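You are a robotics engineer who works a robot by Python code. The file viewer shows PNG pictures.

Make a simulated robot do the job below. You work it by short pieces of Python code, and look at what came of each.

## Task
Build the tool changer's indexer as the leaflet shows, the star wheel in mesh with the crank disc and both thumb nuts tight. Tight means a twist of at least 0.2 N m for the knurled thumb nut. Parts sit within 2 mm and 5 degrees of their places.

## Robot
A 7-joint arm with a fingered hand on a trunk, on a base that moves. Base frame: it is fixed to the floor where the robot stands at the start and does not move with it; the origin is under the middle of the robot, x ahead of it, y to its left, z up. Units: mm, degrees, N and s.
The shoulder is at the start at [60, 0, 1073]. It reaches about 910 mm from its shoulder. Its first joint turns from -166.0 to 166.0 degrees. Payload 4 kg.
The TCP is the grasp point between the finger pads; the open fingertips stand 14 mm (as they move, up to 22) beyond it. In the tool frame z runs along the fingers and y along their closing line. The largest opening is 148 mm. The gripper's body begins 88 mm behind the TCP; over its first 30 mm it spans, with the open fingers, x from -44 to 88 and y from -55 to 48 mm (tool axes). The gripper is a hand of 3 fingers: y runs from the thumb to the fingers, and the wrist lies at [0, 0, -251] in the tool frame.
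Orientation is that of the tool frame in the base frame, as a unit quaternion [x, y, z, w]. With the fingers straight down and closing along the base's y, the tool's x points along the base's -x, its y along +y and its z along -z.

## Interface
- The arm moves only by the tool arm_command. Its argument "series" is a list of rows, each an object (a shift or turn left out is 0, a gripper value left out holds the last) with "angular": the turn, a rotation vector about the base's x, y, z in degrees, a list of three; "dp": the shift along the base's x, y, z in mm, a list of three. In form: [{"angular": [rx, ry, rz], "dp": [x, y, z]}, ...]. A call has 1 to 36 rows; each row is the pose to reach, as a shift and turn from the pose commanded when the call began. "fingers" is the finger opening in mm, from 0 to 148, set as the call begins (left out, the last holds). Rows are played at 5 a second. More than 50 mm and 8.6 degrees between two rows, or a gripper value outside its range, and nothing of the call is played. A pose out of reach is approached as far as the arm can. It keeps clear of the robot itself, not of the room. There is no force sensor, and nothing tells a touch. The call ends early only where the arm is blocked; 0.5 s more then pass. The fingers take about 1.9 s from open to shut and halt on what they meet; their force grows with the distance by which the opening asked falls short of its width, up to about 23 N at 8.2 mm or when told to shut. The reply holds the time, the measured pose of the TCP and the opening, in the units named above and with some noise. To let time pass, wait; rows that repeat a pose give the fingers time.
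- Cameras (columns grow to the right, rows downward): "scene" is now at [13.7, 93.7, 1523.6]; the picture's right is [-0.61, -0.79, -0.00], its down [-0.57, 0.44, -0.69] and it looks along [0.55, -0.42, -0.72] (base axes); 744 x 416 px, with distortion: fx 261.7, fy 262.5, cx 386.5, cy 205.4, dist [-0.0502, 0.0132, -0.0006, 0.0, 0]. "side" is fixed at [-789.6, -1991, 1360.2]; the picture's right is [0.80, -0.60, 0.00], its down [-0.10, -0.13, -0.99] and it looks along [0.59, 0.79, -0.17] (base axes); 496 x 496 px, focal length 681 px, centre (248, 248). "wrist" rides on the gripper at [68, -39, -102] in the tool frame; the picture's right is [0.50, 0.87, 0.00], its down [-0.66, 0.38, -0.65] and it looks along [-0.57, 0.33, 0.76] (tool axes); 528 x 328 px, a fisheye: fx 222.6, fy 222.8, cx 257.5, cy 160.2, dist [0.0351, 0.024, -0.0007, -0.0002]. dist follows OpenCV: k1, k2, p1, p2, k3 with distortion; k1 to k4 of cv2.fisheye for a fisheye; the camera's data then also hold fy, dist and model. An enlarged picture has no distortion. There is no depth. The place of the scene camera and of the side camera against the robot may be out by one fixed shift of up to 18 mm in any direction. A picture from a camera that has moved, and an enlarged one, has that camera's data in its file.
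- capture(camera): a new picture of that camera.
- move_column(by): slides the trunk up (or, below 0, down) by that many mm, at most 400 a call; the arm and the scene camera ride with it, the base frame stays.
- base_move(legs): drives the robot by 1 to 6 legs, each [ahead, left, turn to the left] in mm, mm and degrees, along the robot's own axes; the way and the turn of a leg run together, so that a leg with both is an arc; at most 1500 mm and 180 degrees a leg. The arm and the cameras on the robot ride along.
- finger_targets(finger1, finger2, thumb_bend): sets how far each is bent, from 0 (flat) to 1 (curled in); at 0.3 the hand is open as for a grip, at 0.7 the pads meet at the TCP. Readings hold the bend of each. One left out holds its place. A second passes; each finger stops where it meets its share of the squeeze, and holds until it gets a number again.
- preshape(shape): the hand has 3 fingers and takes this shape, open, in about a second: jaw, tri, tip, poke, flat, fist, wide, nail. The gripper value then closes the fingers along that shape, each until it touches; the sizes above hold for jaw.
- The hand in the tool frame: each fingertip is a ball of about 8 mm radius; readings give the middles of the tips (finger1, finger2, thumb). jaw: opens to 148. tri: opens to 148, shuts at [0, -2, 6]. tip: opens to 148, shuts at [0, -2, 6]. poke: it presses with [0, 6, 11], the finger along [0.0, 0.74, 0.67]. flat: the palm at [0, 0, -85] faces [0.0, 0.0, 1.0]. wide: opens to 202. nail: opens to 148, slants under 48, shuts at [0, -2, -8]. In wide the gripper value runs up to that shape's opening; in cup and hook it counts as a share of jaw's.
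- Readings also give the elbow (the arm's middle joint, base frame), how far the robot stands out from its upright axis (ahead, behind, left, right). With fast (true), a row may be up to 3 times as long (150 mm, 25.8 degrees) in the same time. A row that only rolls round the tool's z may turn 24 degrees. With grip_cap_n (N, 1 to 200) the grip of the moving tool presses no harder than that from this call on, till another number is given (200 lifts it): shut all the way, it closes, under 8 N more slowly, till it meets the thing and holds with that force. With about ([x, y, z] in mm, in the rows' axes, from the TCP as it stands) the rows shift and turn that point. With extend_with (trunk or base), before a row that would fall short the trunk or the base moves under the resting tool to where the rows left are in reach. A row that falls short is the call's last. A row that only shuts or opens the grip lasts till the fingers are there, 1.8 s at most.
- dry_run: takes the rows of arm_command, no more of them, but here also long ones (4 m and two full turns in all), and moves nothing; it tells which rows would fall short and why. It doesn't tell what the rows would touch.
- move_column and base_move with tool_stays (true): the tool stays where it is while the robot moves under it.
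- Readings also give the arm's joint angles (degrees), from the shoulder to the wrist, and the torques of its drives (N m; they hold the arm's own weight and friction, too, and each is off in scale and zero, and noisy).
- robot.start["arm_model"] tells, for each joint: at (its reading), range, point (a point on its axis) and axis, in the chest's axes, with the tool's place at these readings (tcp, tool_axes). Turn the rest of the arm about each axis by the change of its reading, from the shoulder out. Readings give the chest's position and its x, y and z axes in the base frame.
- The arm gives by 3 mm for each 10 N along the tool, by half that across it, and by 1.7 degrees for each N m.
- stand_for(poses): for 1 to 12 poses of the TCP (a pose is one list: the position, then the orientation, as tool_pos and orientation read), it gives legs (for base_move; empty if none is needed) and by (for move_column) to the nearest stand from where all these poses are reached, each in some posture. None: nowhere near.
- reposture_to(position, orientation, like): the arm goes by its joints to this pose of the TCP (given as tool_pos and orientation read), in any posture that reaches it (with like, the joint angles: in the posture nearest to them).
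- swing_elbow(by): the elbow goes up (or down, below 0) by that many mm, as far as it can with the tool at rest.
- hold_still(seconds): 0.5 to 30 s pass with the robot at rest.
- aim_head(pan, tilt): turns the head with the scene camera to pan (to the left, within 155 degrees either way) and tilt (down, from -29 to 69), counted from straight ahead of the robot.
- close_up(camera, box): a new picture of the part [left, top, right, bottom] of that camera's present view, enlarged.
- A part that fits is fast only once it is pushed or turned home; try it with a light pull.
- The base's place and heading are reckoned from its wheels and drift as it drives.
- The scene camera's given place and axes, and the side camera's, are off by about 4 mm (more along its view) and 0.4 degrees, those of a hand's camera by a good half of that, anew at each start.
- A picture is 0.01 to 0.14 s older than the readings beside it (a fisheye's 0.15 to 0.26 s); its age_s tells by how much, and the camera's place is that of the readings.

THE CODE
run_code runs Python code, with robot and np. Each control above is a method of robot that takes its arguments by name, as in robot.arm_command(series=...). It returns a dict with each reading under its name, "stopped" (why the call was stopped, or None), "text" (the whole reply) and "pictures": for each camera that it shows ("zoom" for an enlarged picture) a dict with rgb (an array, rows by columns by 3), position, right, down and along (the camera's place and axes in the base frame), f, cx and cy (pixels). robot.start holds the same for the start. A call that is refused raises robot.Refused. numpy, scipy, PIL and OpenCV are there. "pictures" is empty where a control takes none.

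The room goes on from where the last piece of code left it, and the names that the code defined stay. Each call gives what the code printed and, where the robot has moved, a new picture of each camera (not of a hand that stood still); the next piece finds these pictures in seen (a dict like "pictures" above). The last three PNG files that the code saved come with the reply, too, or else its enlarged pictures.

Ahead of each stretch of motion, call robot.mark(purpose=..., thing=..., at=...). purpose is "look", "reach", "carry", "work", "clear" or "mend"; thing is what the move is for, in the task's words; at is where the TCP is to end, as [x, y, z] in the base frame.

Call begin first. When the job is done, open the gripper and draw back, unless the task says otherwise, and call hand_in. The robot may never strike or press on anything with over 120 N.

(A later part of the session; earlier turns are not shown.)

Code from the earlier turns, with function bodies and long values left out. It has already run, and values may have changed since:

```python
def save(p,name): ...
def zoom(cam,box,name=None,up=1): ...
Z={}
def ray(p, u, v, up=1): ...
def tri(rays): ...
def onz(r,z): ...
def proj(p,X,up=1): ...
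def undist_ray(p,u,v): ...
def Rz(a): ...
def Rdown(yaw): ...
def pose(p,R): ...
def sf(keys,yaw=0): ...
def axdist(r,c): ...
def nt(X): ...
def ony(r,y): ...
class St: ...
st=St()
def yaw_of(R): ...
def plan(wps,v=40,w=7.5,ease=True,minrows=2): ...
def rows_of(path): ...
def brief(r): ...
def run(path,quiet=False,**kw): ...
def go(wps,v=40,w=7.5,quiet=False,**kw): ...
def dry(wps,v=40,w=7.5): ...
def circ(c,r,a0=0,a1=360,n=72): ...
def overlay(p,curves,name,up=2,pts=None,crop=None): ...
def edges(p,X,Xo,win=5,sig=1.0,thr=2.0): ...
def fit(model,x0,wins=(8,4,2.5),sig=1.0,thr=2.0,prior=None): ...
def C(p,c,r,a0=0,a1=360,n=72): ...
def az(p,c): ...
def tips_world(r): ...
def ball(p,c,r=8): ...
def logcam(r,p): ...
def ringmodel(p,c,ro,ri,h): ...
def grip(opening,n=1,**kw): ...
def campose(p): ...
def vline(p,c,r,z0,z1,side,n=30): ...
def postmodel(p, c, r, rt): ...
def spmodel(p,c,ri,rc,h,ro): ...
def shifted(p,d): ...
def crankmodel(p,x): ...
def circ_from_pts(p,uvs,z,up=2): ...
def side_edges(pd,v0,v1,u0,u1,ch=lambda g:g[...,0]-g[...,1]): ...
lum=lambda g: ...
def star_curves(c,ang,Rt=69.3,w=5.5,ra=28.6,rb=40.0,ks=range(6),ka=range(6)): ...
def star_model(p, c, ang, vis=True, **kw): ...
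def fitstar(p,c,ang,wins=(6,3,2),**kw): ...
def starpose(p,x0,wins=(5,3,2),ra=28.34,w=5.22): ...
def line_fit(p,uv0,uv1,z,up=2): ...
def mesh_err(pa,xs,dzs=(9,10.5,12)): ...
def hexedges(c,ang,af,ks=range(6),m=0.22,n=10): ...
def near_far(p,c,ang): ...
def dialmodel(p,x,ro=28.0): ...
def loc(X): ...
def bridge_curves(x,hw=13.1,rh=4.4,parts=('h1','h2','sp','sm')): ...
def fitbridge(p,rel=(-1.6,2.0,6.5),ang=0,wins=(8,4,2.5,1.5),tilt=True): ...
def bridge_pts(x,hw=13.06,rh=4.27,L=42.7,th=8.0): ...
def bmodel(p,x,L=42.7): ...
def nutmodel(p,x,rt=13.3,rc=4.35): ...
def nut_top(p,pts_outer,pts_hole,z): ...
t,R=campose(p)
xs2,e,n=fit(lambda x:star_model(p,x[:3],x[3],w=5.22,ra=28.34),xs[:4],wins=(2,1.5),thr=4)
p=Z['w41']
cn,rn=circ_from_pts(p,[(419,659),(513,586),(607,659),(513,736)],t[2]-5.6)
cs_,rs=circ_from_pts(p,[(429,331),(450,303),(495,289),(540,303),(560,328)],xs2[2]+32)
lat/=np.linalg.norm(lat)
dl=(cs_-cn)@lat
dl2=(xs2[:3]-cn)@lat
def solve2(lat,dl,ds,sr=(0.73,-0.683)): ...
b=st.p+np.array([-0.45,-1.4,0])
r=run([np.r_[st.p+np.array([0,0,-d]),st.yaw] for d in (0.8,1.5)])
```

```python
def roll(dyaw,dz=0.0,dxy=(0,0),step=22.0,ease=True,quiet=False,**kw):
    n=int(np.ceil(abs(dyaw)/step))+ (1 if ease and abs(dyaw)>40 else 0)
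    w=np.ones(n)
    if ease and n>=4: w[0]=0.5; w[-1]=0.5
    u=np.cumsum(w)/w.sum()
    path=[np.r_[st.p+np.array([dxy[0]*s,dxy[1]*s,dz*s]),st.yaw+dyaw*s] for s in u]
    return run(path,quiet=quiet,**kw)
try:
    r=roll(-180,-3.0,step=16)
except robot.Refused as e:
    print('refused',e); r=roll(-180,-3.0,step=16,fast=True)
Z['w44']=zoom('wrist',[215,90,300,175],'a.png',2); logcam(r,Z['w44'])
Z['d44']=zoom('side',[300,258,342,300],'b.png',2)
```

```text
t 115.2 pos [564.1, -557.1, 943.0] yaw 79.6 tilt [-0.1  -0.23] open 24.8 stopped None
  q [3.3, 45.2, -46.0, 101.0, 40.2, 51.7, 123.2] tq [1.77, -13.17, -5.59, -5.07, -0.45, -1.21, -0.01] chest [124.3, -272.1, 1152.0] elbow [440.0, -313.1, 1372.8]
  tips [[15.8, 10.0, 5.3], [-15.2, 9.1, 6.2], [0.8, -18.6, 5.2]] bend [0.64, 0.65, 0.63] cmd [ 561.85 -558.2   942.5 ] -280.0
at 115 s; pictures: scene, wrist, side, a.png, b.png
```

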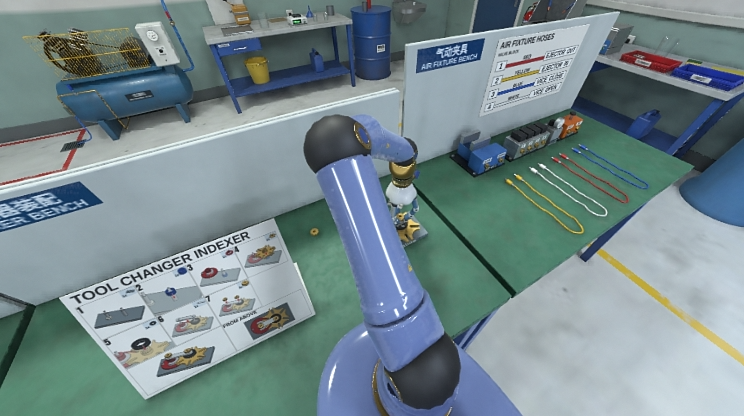

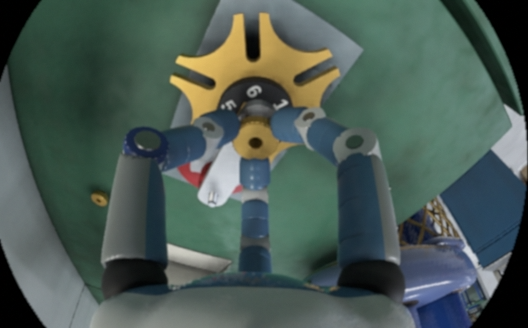

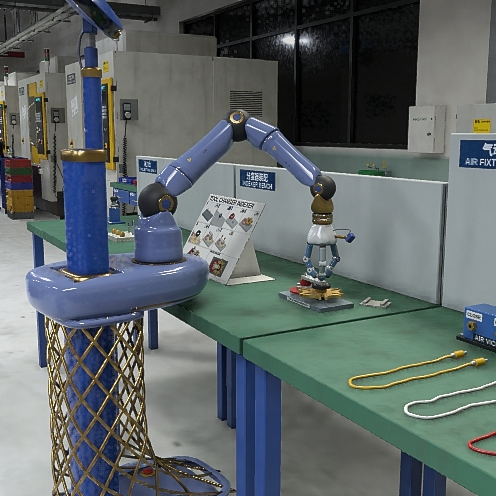

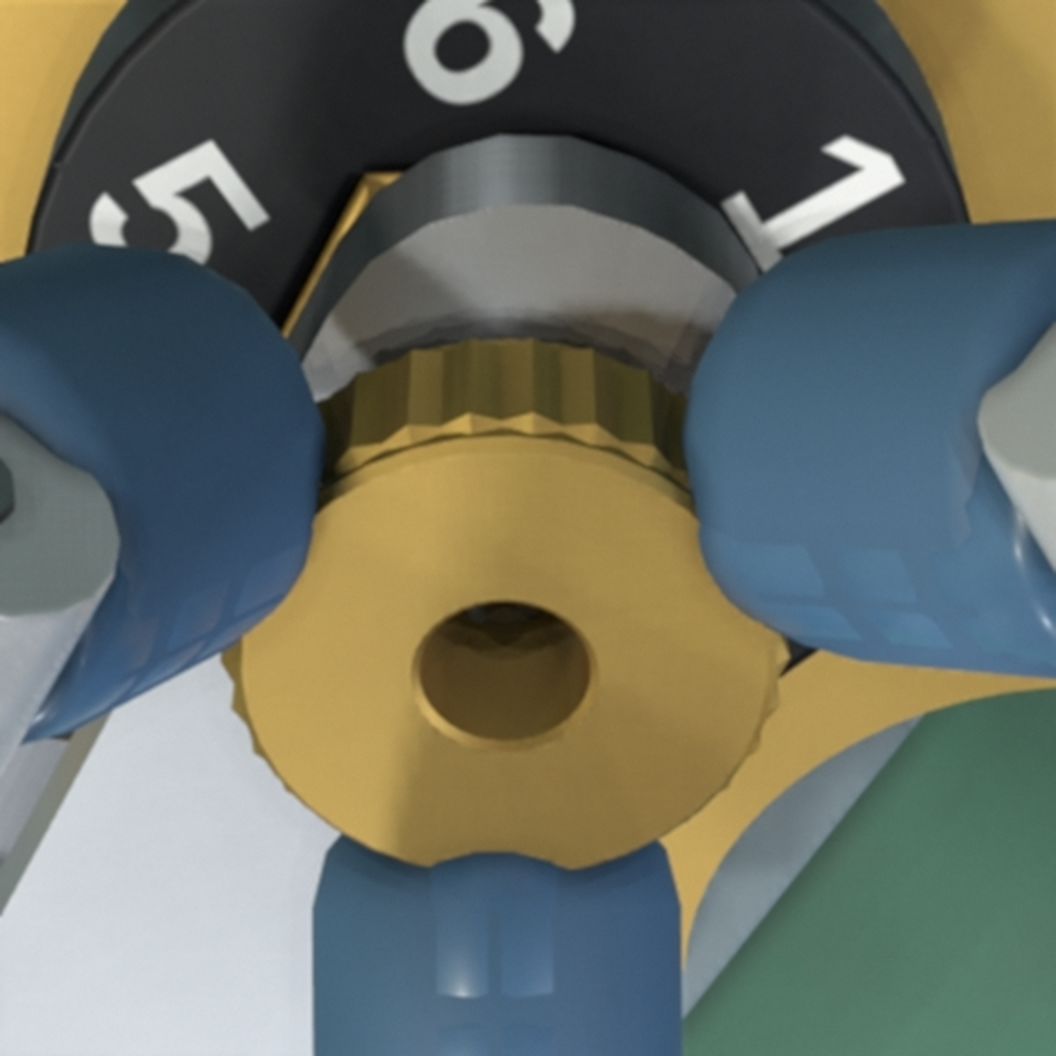

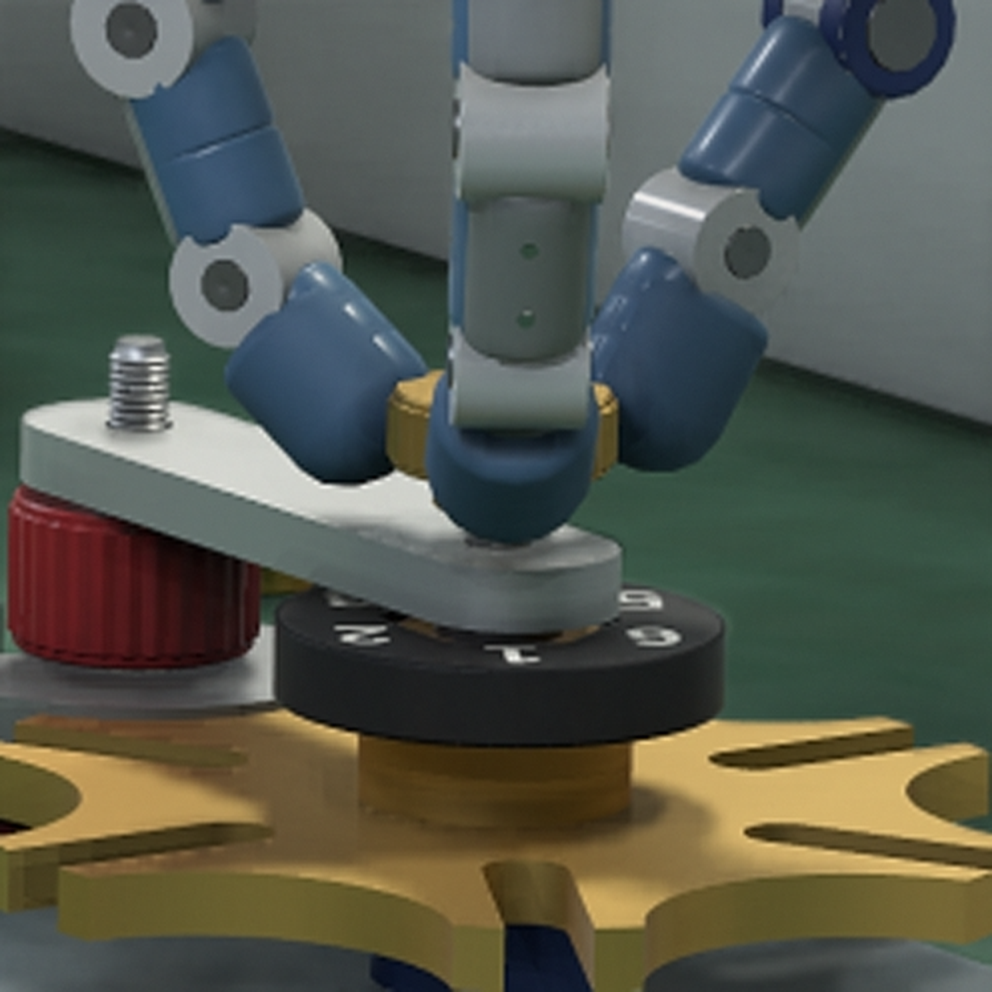

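```python
import inspect
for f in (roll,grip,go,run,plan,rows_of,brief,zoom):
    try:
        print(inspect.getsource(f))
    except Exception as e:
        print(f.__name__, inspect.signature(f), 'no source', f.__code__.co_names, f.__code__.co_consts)
print(st.p, st.yaw)
zoom('side',[300,258,342,300],'s_now',2)
zoom('wrist',[215,90,300,175],'w_now',2)
```

```text
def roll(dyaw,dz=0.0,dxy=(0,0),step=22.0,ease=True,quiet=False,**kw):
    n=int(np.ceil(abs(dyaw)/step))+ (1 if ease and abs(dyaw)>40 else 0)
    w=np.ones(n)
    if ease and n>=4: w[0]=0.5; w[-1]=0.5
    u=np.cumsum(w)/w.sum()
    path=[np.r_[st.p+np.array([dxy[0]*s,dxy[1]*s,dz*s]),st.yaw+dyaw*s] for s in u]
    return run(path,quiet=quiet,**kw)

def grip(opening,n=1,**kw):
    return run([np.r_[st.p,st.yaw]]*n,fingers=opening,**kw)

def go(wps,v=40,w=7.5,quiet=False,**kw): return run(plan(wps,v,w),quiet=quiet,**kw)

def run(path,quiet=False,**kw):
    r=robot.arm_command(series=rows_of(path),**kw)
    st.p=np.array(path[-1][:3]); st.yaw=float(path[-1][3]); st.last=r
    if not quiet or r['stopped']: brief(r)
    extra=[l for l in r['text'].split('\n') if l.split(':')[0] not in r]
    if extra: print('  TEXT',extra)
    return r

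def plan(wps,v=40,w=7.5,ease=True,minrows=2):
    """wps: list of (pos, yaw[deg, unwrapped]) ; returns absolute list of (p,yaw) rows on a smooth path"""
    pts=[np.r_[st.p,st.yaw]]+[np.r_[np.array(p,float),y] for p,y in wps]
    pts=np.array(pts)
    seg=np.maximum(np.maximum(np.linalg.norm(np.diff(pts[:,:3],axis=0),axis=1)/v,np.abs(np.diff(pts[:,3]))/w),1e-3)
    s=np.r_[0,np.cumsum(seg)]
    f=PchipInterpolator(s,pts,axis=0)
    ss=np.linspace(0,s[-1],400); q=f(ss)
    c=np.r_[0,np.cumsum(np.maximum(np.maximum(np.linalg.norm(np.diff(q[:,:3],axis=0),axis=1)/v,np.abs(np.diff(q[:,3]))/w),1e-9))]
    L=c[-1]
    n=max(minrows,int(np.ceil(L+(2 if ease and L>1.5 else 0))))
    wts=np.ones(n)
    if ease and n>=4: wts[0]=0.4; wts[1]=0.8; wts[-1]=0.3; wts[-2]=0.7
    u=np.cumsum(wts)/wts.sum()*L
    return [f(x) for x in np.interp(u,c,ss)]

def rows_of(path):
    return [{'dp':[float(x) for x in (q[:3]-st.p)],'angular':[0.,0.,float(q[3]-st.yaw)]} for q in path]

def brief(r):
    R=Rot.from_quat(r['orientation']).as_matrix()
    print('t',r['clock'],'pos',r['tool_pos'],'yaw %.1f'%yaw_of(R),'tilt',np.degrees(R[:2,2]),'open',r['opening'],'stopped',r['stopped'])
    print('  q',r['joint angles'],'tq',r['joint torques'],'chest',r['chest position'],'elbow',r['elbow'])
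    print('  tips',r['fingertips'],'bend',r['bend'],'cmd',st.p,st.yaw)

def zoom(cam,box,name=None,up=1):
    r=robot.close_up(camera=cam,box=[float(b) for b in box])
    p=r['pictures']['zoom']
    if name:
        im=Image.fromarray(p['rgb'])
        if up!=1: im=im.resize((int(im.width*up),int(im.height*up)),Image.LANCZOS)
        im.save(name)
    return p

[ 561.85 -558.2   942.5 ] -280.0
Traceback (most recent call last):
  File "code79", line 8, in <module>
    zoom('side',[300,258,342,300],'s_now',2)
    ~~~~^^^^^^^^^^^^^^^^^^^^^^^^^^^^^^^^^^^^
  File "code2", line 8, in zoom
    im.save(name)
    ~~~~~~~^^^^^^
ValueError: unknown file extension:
at 115 s; pictures: 282_zoom.png
```

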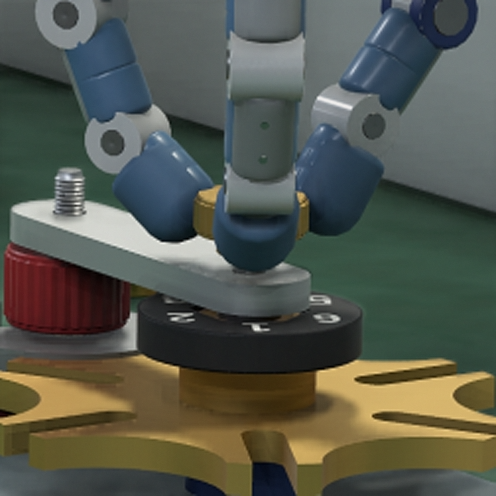

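```python
a=zoom('side',[300,258,342,300],'s_now.png',2)
b=zoom('wrist',[215,90,300,175],'w_now.png',2)
brief(st.last)
print(st.last.keys())
```

```text
t 115.2 pos [564.1, -557.1, 943.0] yaw 79.6 tilt [-0.1  -0.23] open 24.8 stopped None
  q [3.3, 45.2, -46.0, 101.0, 40.2, 51.7, 123.2] tq [1.77, -13.17, -5.59, -5.07, -0.45, -1.21, -0.01] chest [124.3, -272.1, 1152.0] elbow [440.0, -313.1, 1372.8]
  tips [[15.8, 10.0, 5.3], [-15.2, 9.1, 6.2], [0.8, -18.6, 5.2]] bend [0.64, 0.65, 0.63] cmd [ 561.85 -558.2   942.5 ] -280.0
dict_keys(['stopped', 'text', 'clock', 'tool_pos', 'orientation', 'opening', 'shape', 'bend', 'fingertips', 'joint angles', 'joint torques', 'elbow', "joints allow a turn about the tool's z of", 'trunk travel left (down, up)', 'robot x, y, heading', 'stands out', 'chest position', 'chest axes', 'head pan, tilt', 'pictures'])
at 115 s; pictures: s_now.png, w_now.png
```

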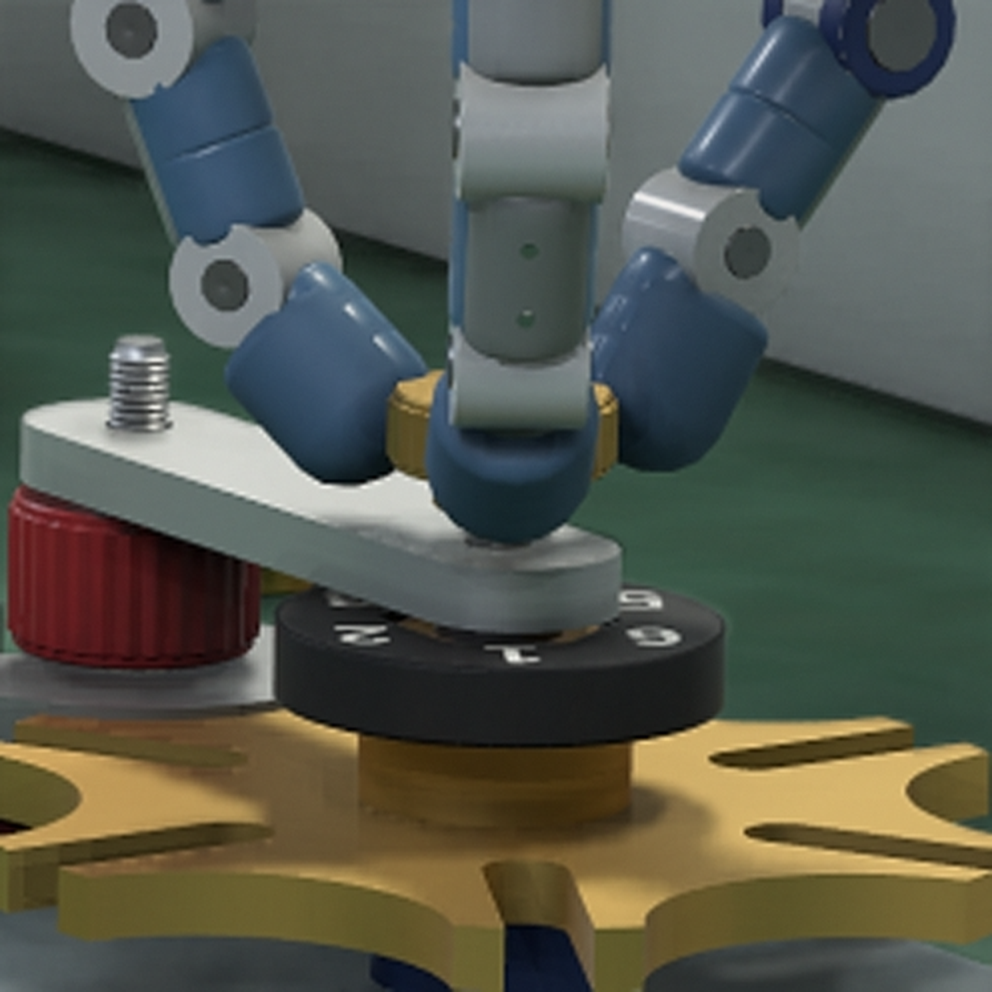

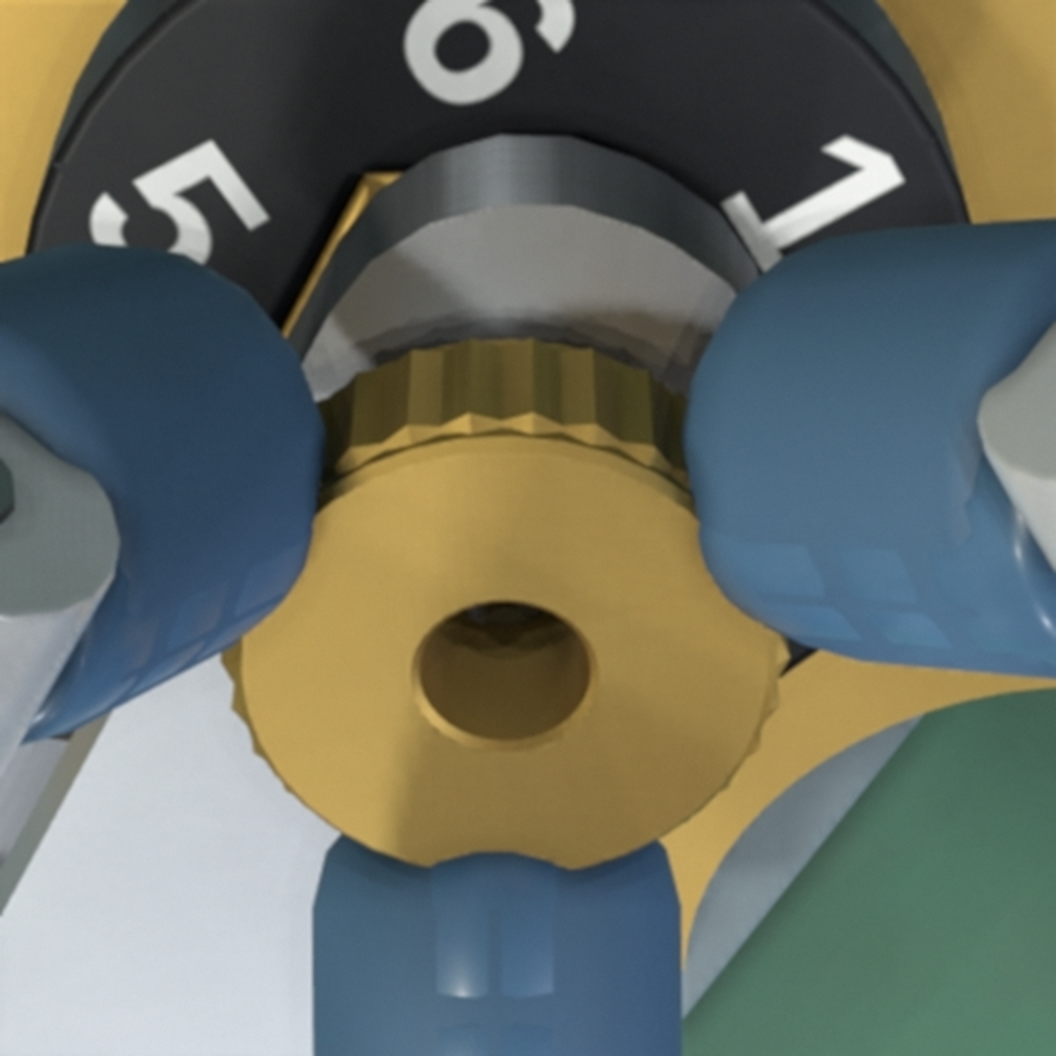

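```python
print(st.last["joints allow a turn about the tool's z of"])
robot.mark(purpose='work',thing='thumb nut',at=[561.85,-558.2,942.5])
r=grip(41,1)
a=zoom('side',[300,258,342,300],'s_now.png',2)
b=zoom('wrist',[215,90,300,175],'w_now.png',2)
```

```text
[60.0, -360.0]
t 116.5 pos [563.7, -559.2, 941.5] yaw 79.9 tilt [-0.28 -0.38] open 41.1 stopped None
  q [3.5, 45.2, -45.9, 101.1, 40.1, 51.5, 122.7] tq [0.05, -13.69, -3.59, -4.93, -0.06, 0.04, 0.0] chest [124.5, -272.7, 1152.0] elbow [439.5, -314.2, 1369.7]
  tips [[23.7, 14.2, 6.1], [-24.9, 13.3, 5.0], [-0.3, -27.8, 5.9]] bend [0.59, 0.59, 0.59] cmd [ 561.85 -558.2   942.5 ] -280.0
at 117 s; pictures: scene, wrist, side, s_now.png, w_now.png
```

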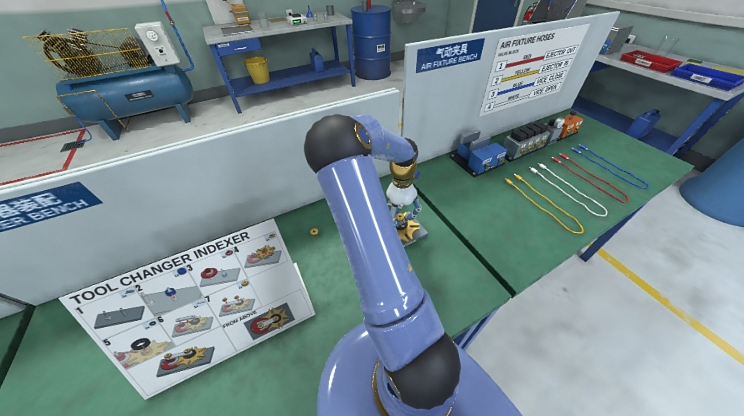

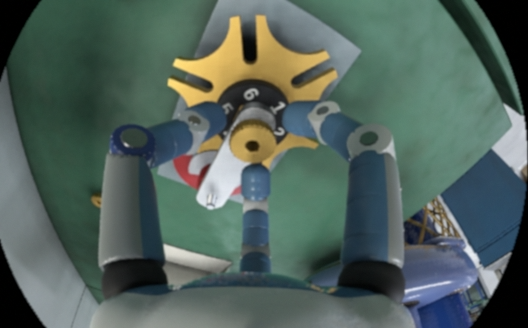

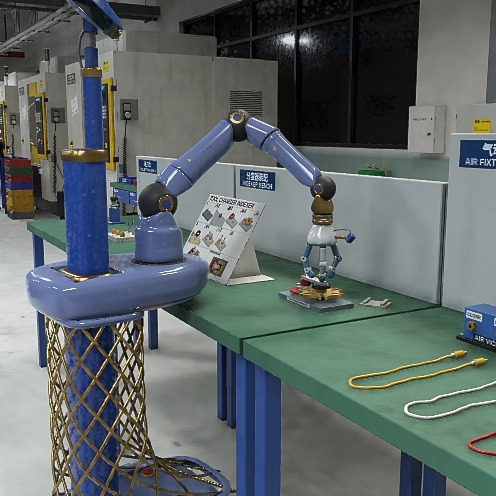

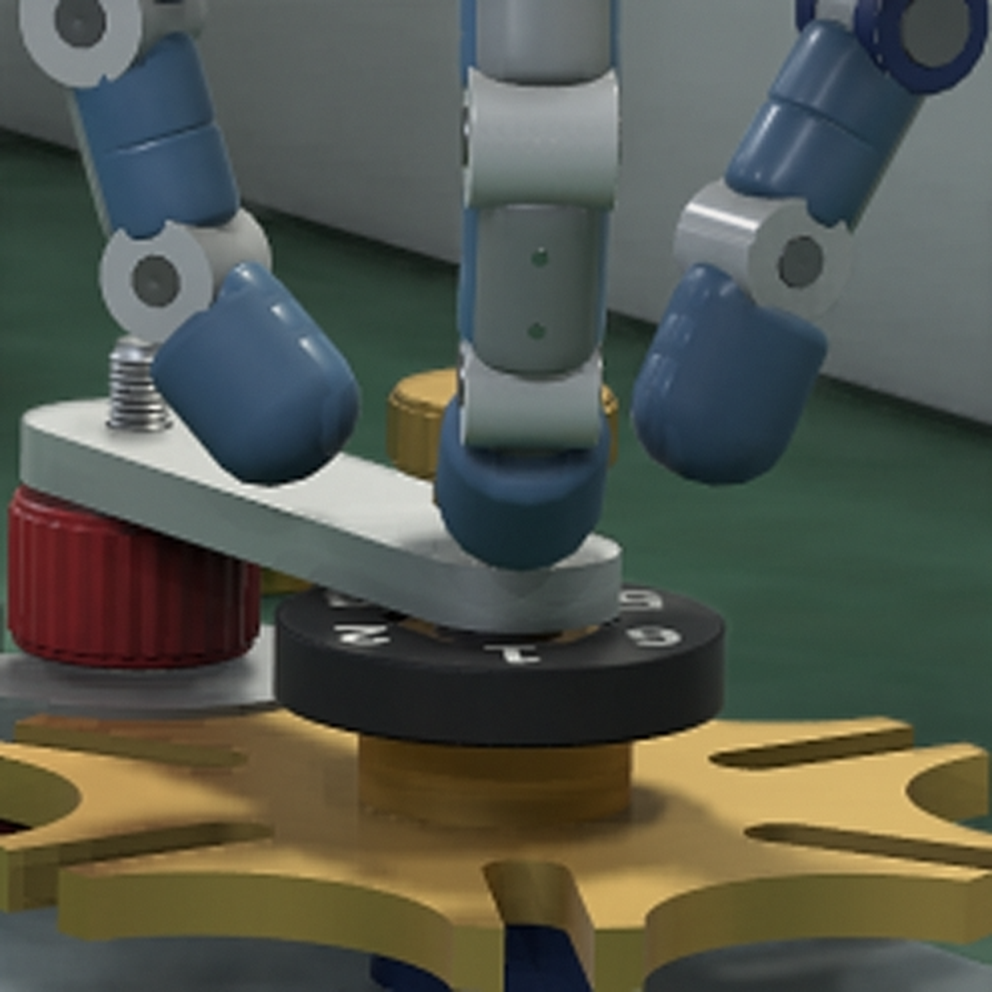

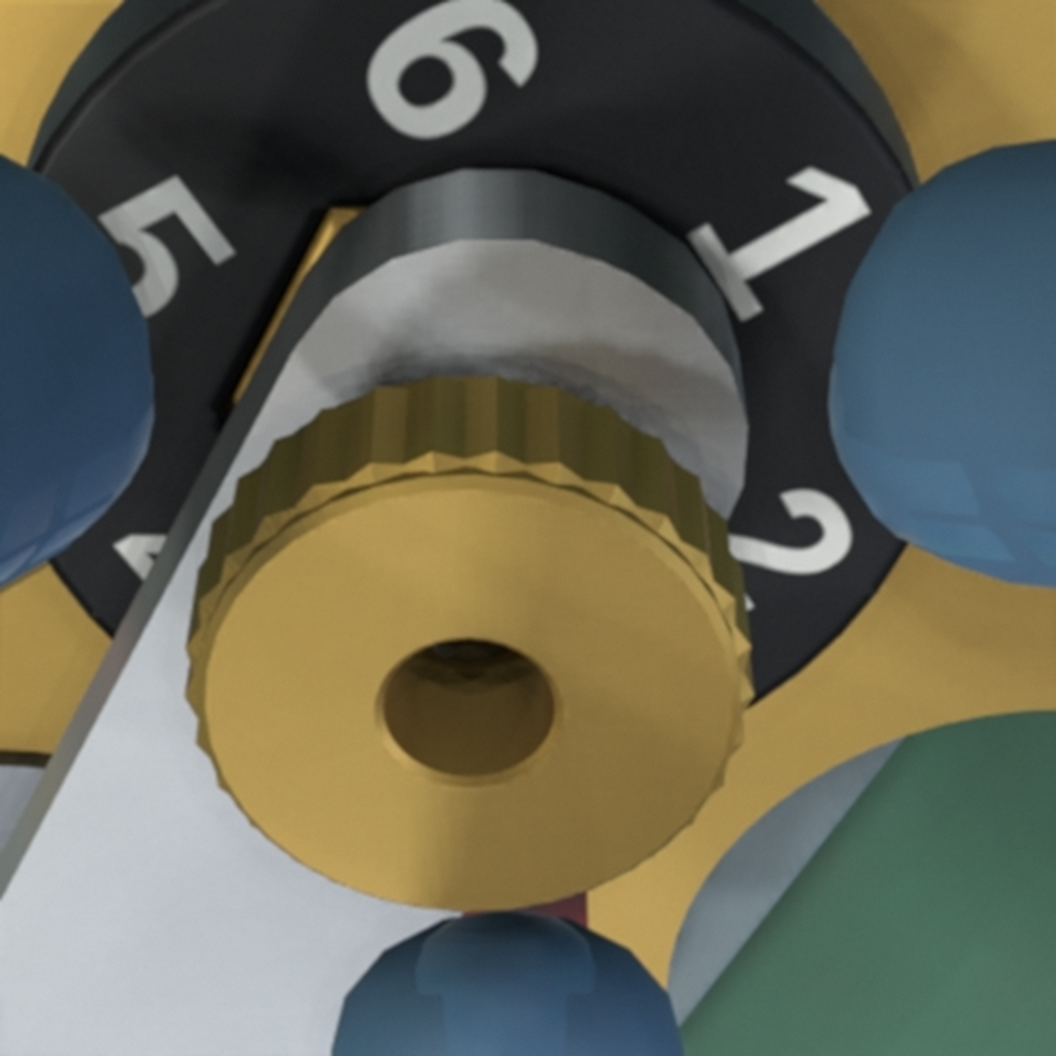

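```python
r=roll(300,-0.7,step=23.5)
print(r["joints allow a turn about the tool's z of"])
a=zoom('side',[300,258,342,300],'s_now.png',2)
b=zoom('wrist',[215,90,300,175],'w_now.png',2)
```

```text
t 119.7 pos [563.5, -559.5, 941.8] yaw 20.0 tilt [-0.21 -0.15] open 41.6 stopped None
  q [55.9, 38.5, 25.6, 101.0, -22.3, 45.6, -129.6] tq [-0.44, -13.62, 1.94, -5.59, 0.03, 0.03, 0.06] chest [124.4, -272.7, 1152.0] elbow [326.5, -459.5, 1395.5]
  tips [[24.1, 15.8, 5.6], [-24.6, 14.8, 5.2], [-0.3, -27.8, 5.9]] bend [0.59, 0.59, 0.59] cmd [ 561.85 -558.2   941.8 ] 20.0
[360.0, -70.0]
at 120 s; pictures: scene, wrist, side, s_now.png, w_now.png
```

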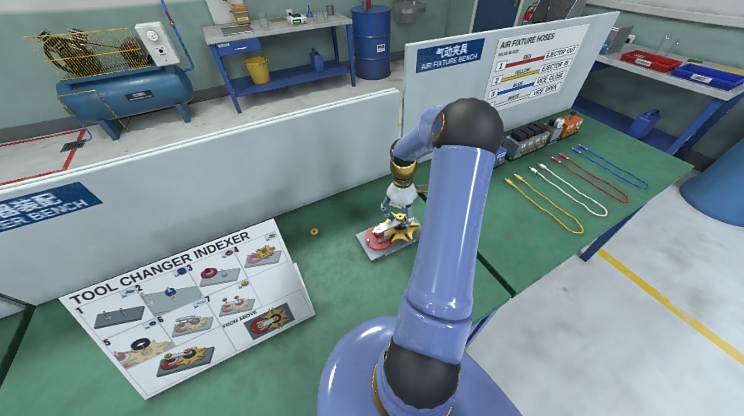

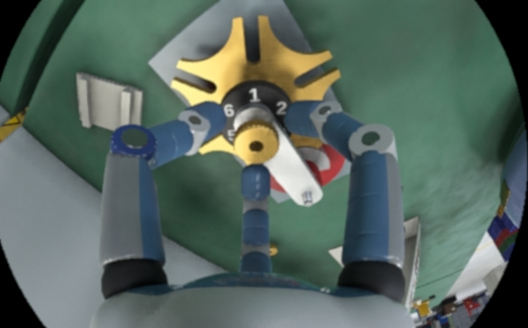

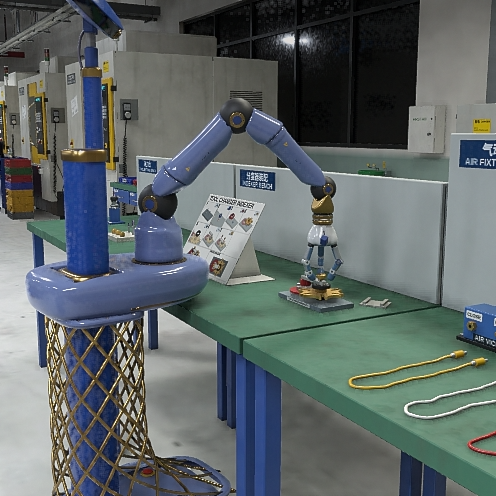

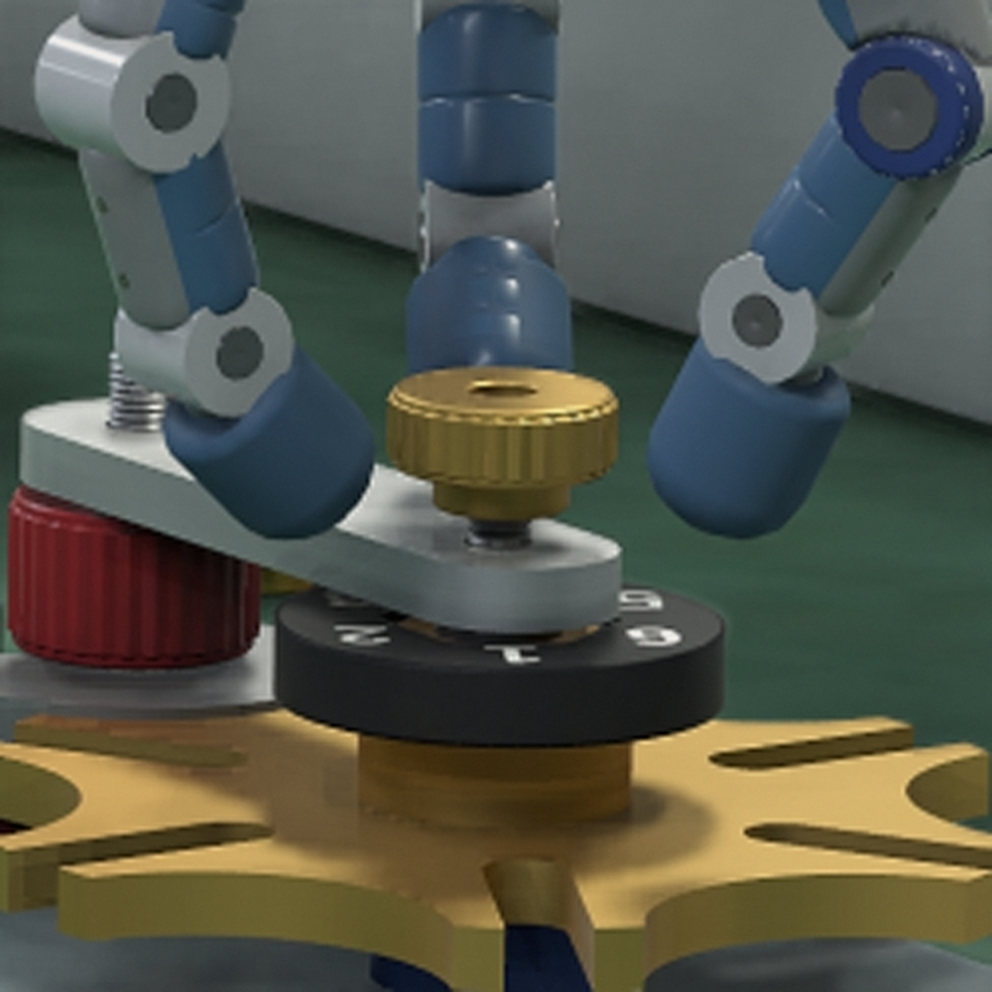

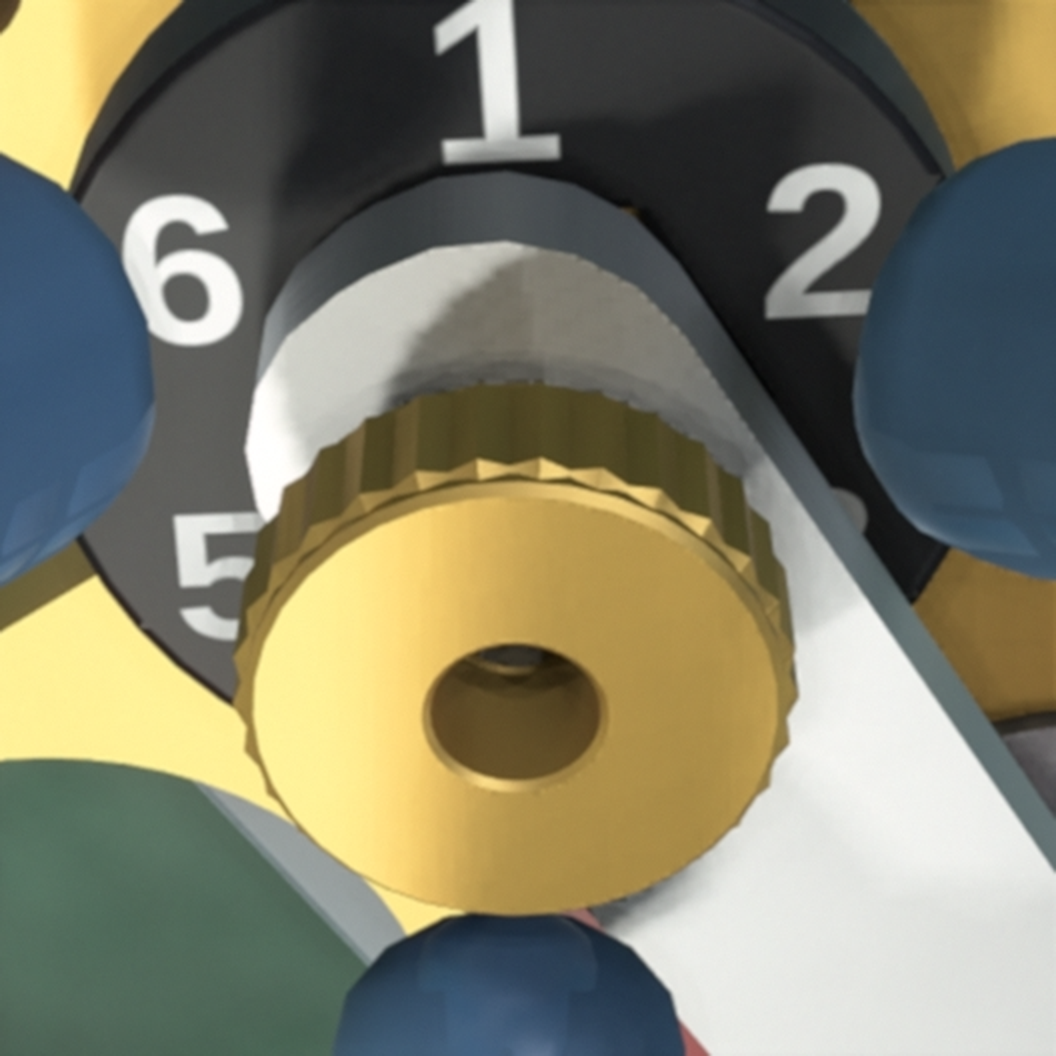

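```python
robot.mark(purpose='work',thing='thumb nut',at=[562.65,-556.2,940.8])
q=np.r_[562.65,-556.2,941.8,20.0]
r=run([q,q,q],fingers=0,grip_cap_n=9)
b=zoom('wrist',[215,90,300,175],'w_0.png',2)
r=roll(-300,-1.04,step=23.5)
a=zoom('side',[300,258,342,300],'s_now.png',2)
b=zoom('wrist',[215,90,300,175],'w_now.png',2)
```

```text
t 120.8 pos [562.9, -556.7, 941.6] yaw 19.9 tilt [-0.21 -0.15] open 23.3 stopped None
  q [55.6, 38.4, 25.5, 101.2, -22.2, 45.5, -129.2] tq [0.01, -13.99, 2.06, -4.96, 0.01, 0.08, 0.04] chest [124.4, -272.7, 1152.0] elbow [328.6, -457.9, 1398.1]
  tips [[16.5, 10.1, 5.7], [-17.7, 9.9, 6.3], [0.1, -20.9, 5.8]] bend [0.64, 0.63, 0.64] cmd [ 562.65 -556.2   941.8 ] 20.0
t 124.0 pos [564.3, -556.4, 940.9] yaw 79.6 tilt [ 0.04 -0.41] open 23.7 stopped None
  q [3.4, 45.1, -45.6, 101.5, 40.6, 50.9, 122.8] tq [-0.81, -13.01, -3.02, -3.74, -0.01, 0.61, -0.01] chest [124.7, -272.9, 1152.0] elbow [440.0, -317.7, 1375.2]
  tips [[16.5, 8.8, 4.7], [-17.2, 8.8, 4.6], [0.1, -18.8, 4.3]] bend [0.65, 0.64, 0.64] cmd [ 562.65 -556.2   940.76] -280.0
at 124 s; pictures: scene, wrist, side, w_0.png, s_now.png, w_now.png
```

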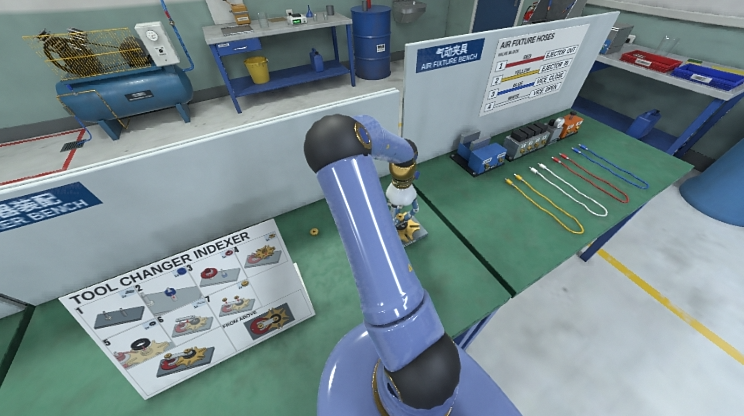

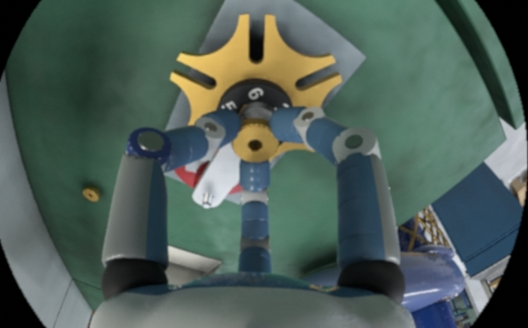

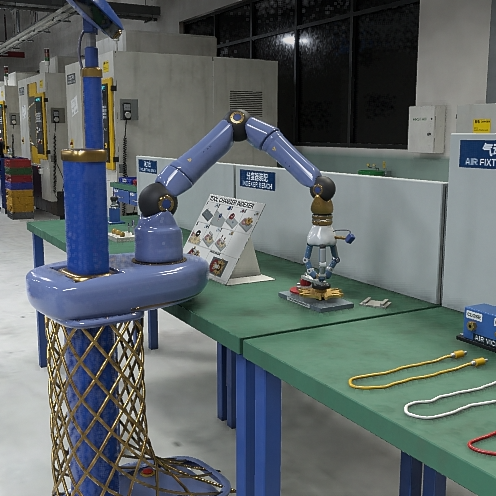

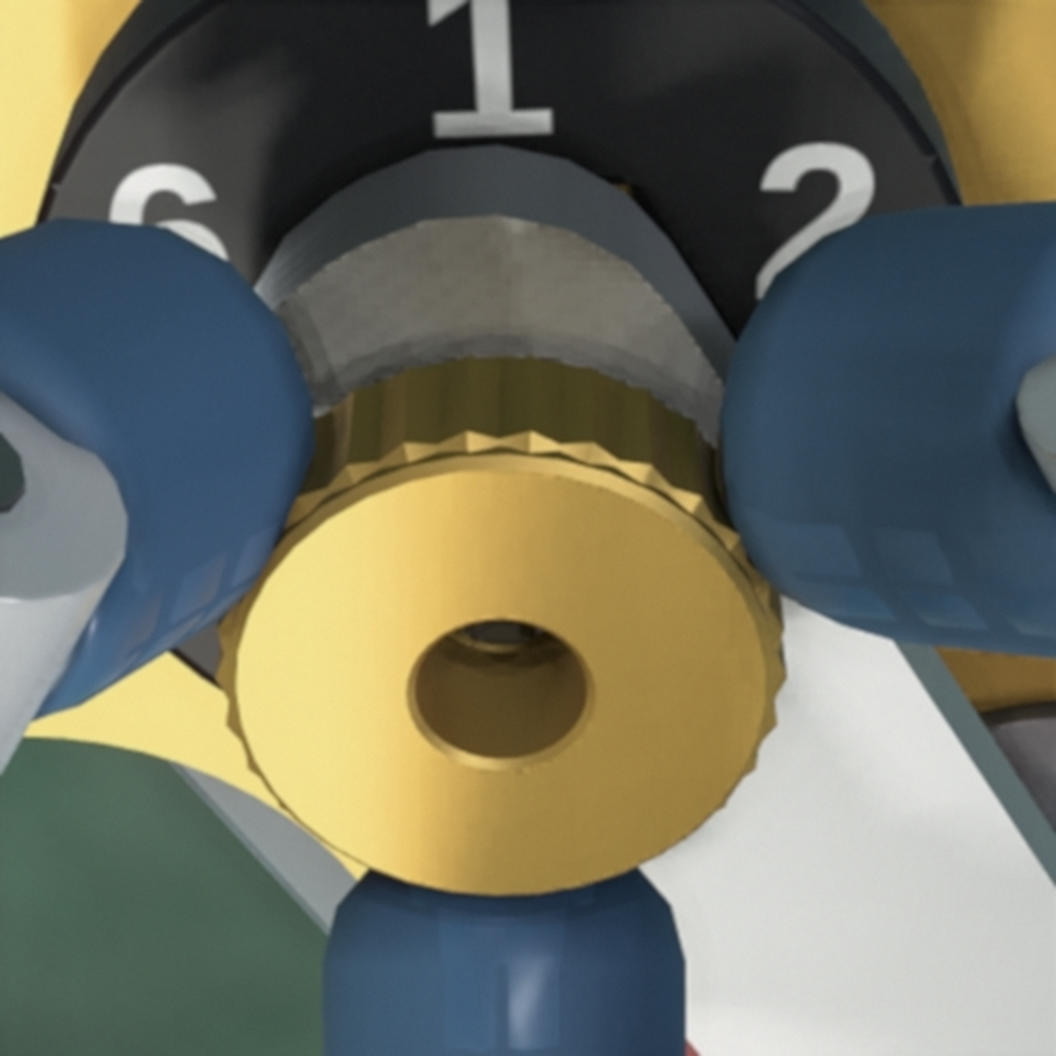

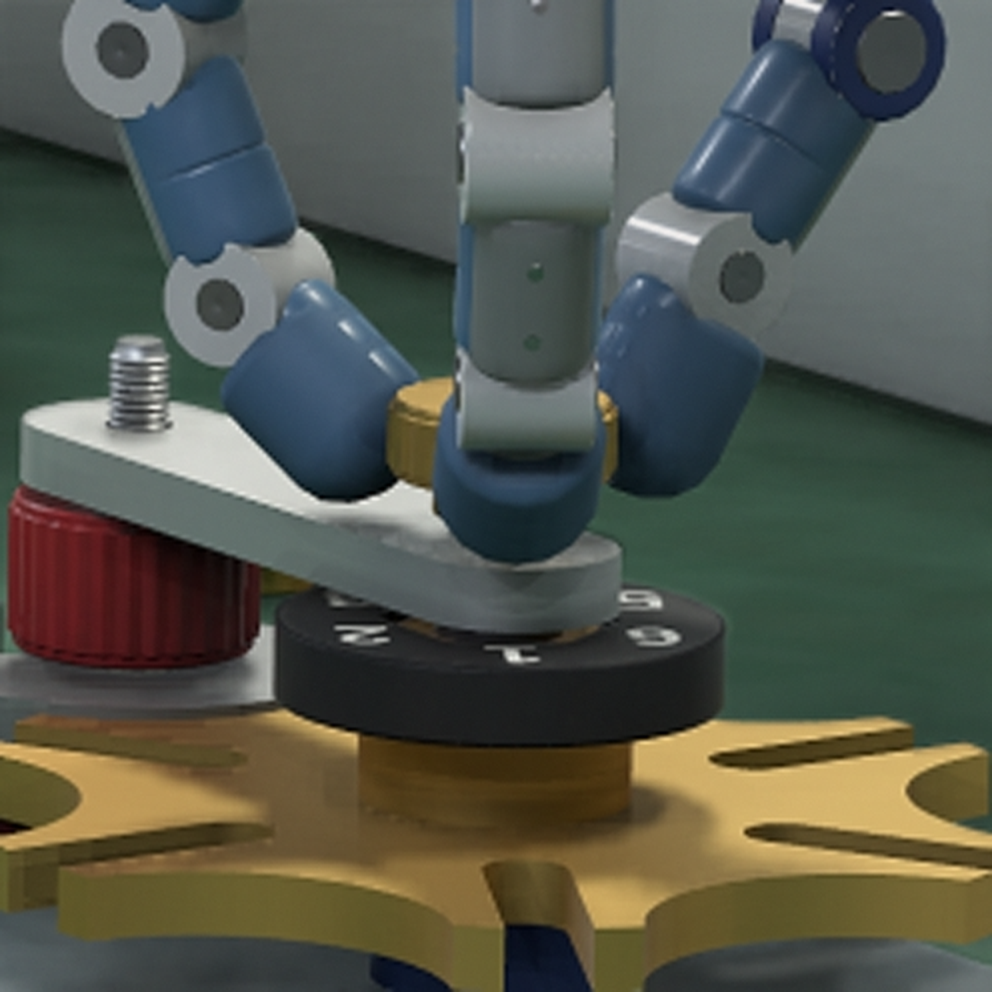

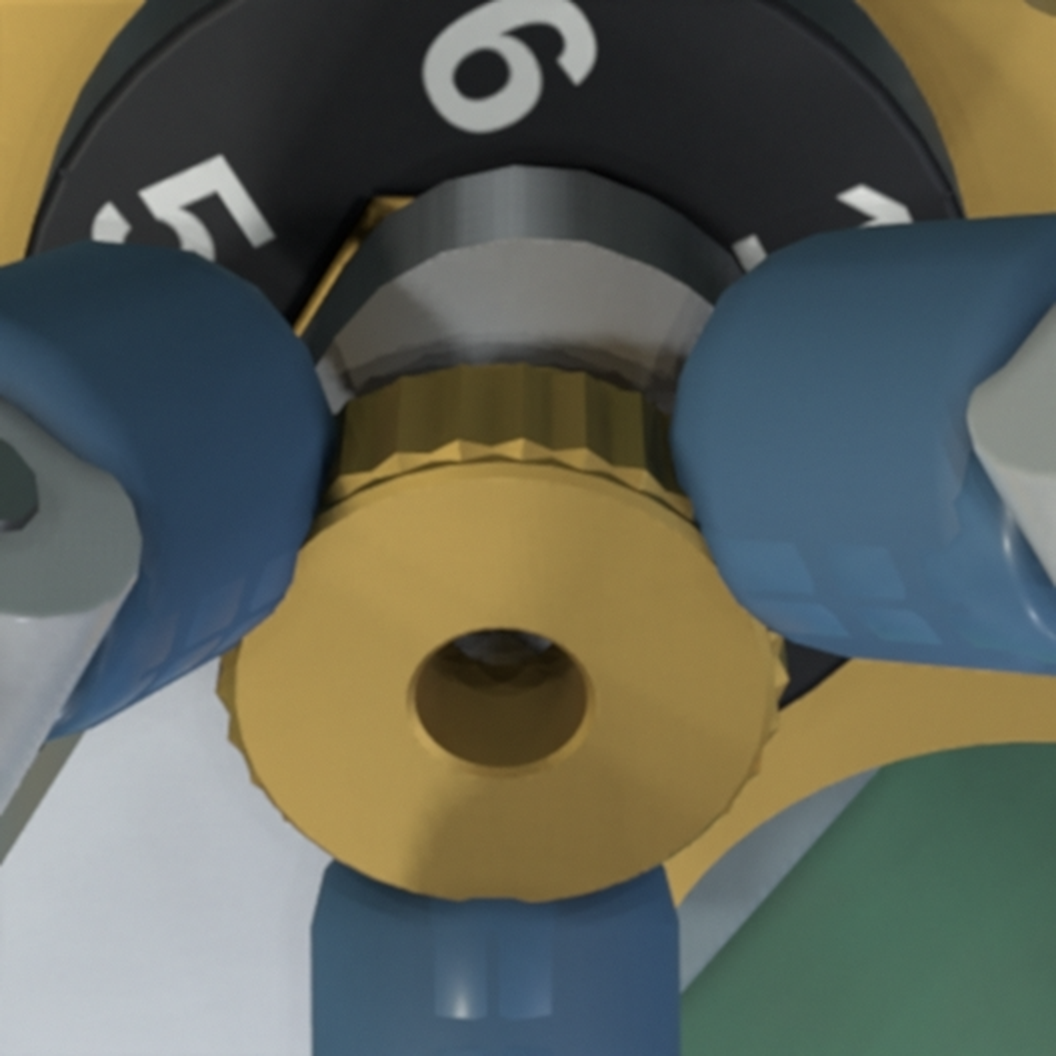

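```python
def back(to,z,xy=None,op=41):
    r=grip(op,1,quiet=True)
    dxy=(0,0) if xy is None else (xy[0]-st.p[0],xy[1]-st.p[1])
    return roll(to-st.yaw,z-st.p[2],dxy,step=23.5)
def stroke(to,cap=9,pitch=1.25):
    r=grip(0,1,grip_cap_n=cap,quiet=True)
    print('closed',r['clock'],r['opening'])
    d=to-st.yaw
    return roll(d,d/360*pitch,step=23.5)
robot.mark(purpose='work',thing='thumb nut',at=[562.65,-556.2,939.8])
r=back(30,941.5)
a=zoom('side',[300,258,342,300],'s_1.png',2)
r=stroke(-290)
r=back(30,940.9)
r=stroke(-290)
r=back(30,940.7)
a=zoom('side',[300,258,342,300],'s_now.png',2)
b=zoom('wrist',[215,90,300,175],'w_now.png',2)
```

```text
t 128.8 pos [564.4, -557.1, 942.1] yaw 30.3 tilt [-0.3 -0.2] open 40.8 stopped None
  q [57.3, 39.1, 28.1, 101.0, -24.8, 46.2, -137.5] tq [0.34, -13.62, 2.33, -5.08, -0.1, -0.02, 0.01] chest [124.5, -272.7, 1152.0] elbow [329.7, -466.2, 1393.5]
  tips [[25.0, 14.3, 5.5], [-25.1, 14.0, 6.5], [0.6, -28.4, 6.0]] bend [0.59, 0.59, 0.59] cmd [ 562.65 -556.2   941.5 ] 30.0
closed 130.7 22.7
t 134.1 pos [564.5, -555.8, 941.4] yaw 69.5 tilt [-0.07  0.09] open 23.5 stopped None
  q [2.5, 45.9, -47.3, 101.4, 42.2, 52.1, 131.7] tq [0.8, -14.24, -5.58, -5.57, -0.26, -0.45, -0.02] chest [124.8, -272.4, 1152.0] elbow [442.8, -313.4, 1368.2]
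  tips [[17.3, 8.8, 4.7], [-14.7, 7.9, 5.6], [-0.3, -19.1, 6.2]] bend [0.64, 0.65, 0.63] cmd [ 562.65 -556.2   940.39] -290.0
t 138.6 pos [564.1, -557.1, 940.9] yaw 30.1 tilt [-0.22 -0.06] open 41.4 stopped None
  q [57.6, 39.1, 28.3, 101.2, -24.9, 46.0, -137.3] tq [0.49, -13.72, 2.32, -5.05, -0.1, 0.04, 0.06] chest [124.5, -272.8, 1152.0] elbow [324.2, -464.4, 1396.7]
  tips [[25.0, 14.3, 5.6], [-23.6, 14.3, 5.5], [-0.4, -28.7, 5.9]] bend [0.59, 0.59, 0.59] cmd [ 562.65 -556.2   940.9 ] 30.0
closed 139.9 23.1
t 143.4 pos [563.9, -558.7, 939.2] yaw 69.5 tilt [ 0.36 -0.31] open 22.3 stopped None
  q [2.4, 45.9, -47.4, 101.6, 42.3, 51.6, 131.6] tq [-0.42, -14.01, -3.6, -4.97, -0.15, 0.63, 0.03] chest [123.9, -275.1, 1152.9] elbow [440.6, -312.1, 1368.5]
  tips [[14.9, 9.2, 4.7], [-17.0, 9.6, 5.2], [0.1, -18.5, 6.4]] bend [0.65, 0.64, 0.64] cmd [ 562.65 -556.2   939.79] -290.0
t 148.0 pos [564.4, -556.1, 941.8] yaw 30.0 tilt [-0.22 -0.06] open 43.2 stopped None
  q [57.7, 39.3, 28.4, 101.1, -24.9, 46.2, -137.2] tq [-0.24, -13.69, 1.93, -5.7, 0.0, 0.04, 0.04] chest [123.6, -274.7, 1152.9] elbow [324.6, -467.4, 1390.6]
  tips [[23.3, 14.8, 5.2], [-24.7, 14.0, 5.6], [-0.1, -28.7, 4.9]] bend [0.59, 0.59, 0.58] cmd [ 562.65 -556.2   940.7 ] 30.0
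at 148 s; pictures: scene, wrist, side, s_1.png, s_now.png, w_now.png
```

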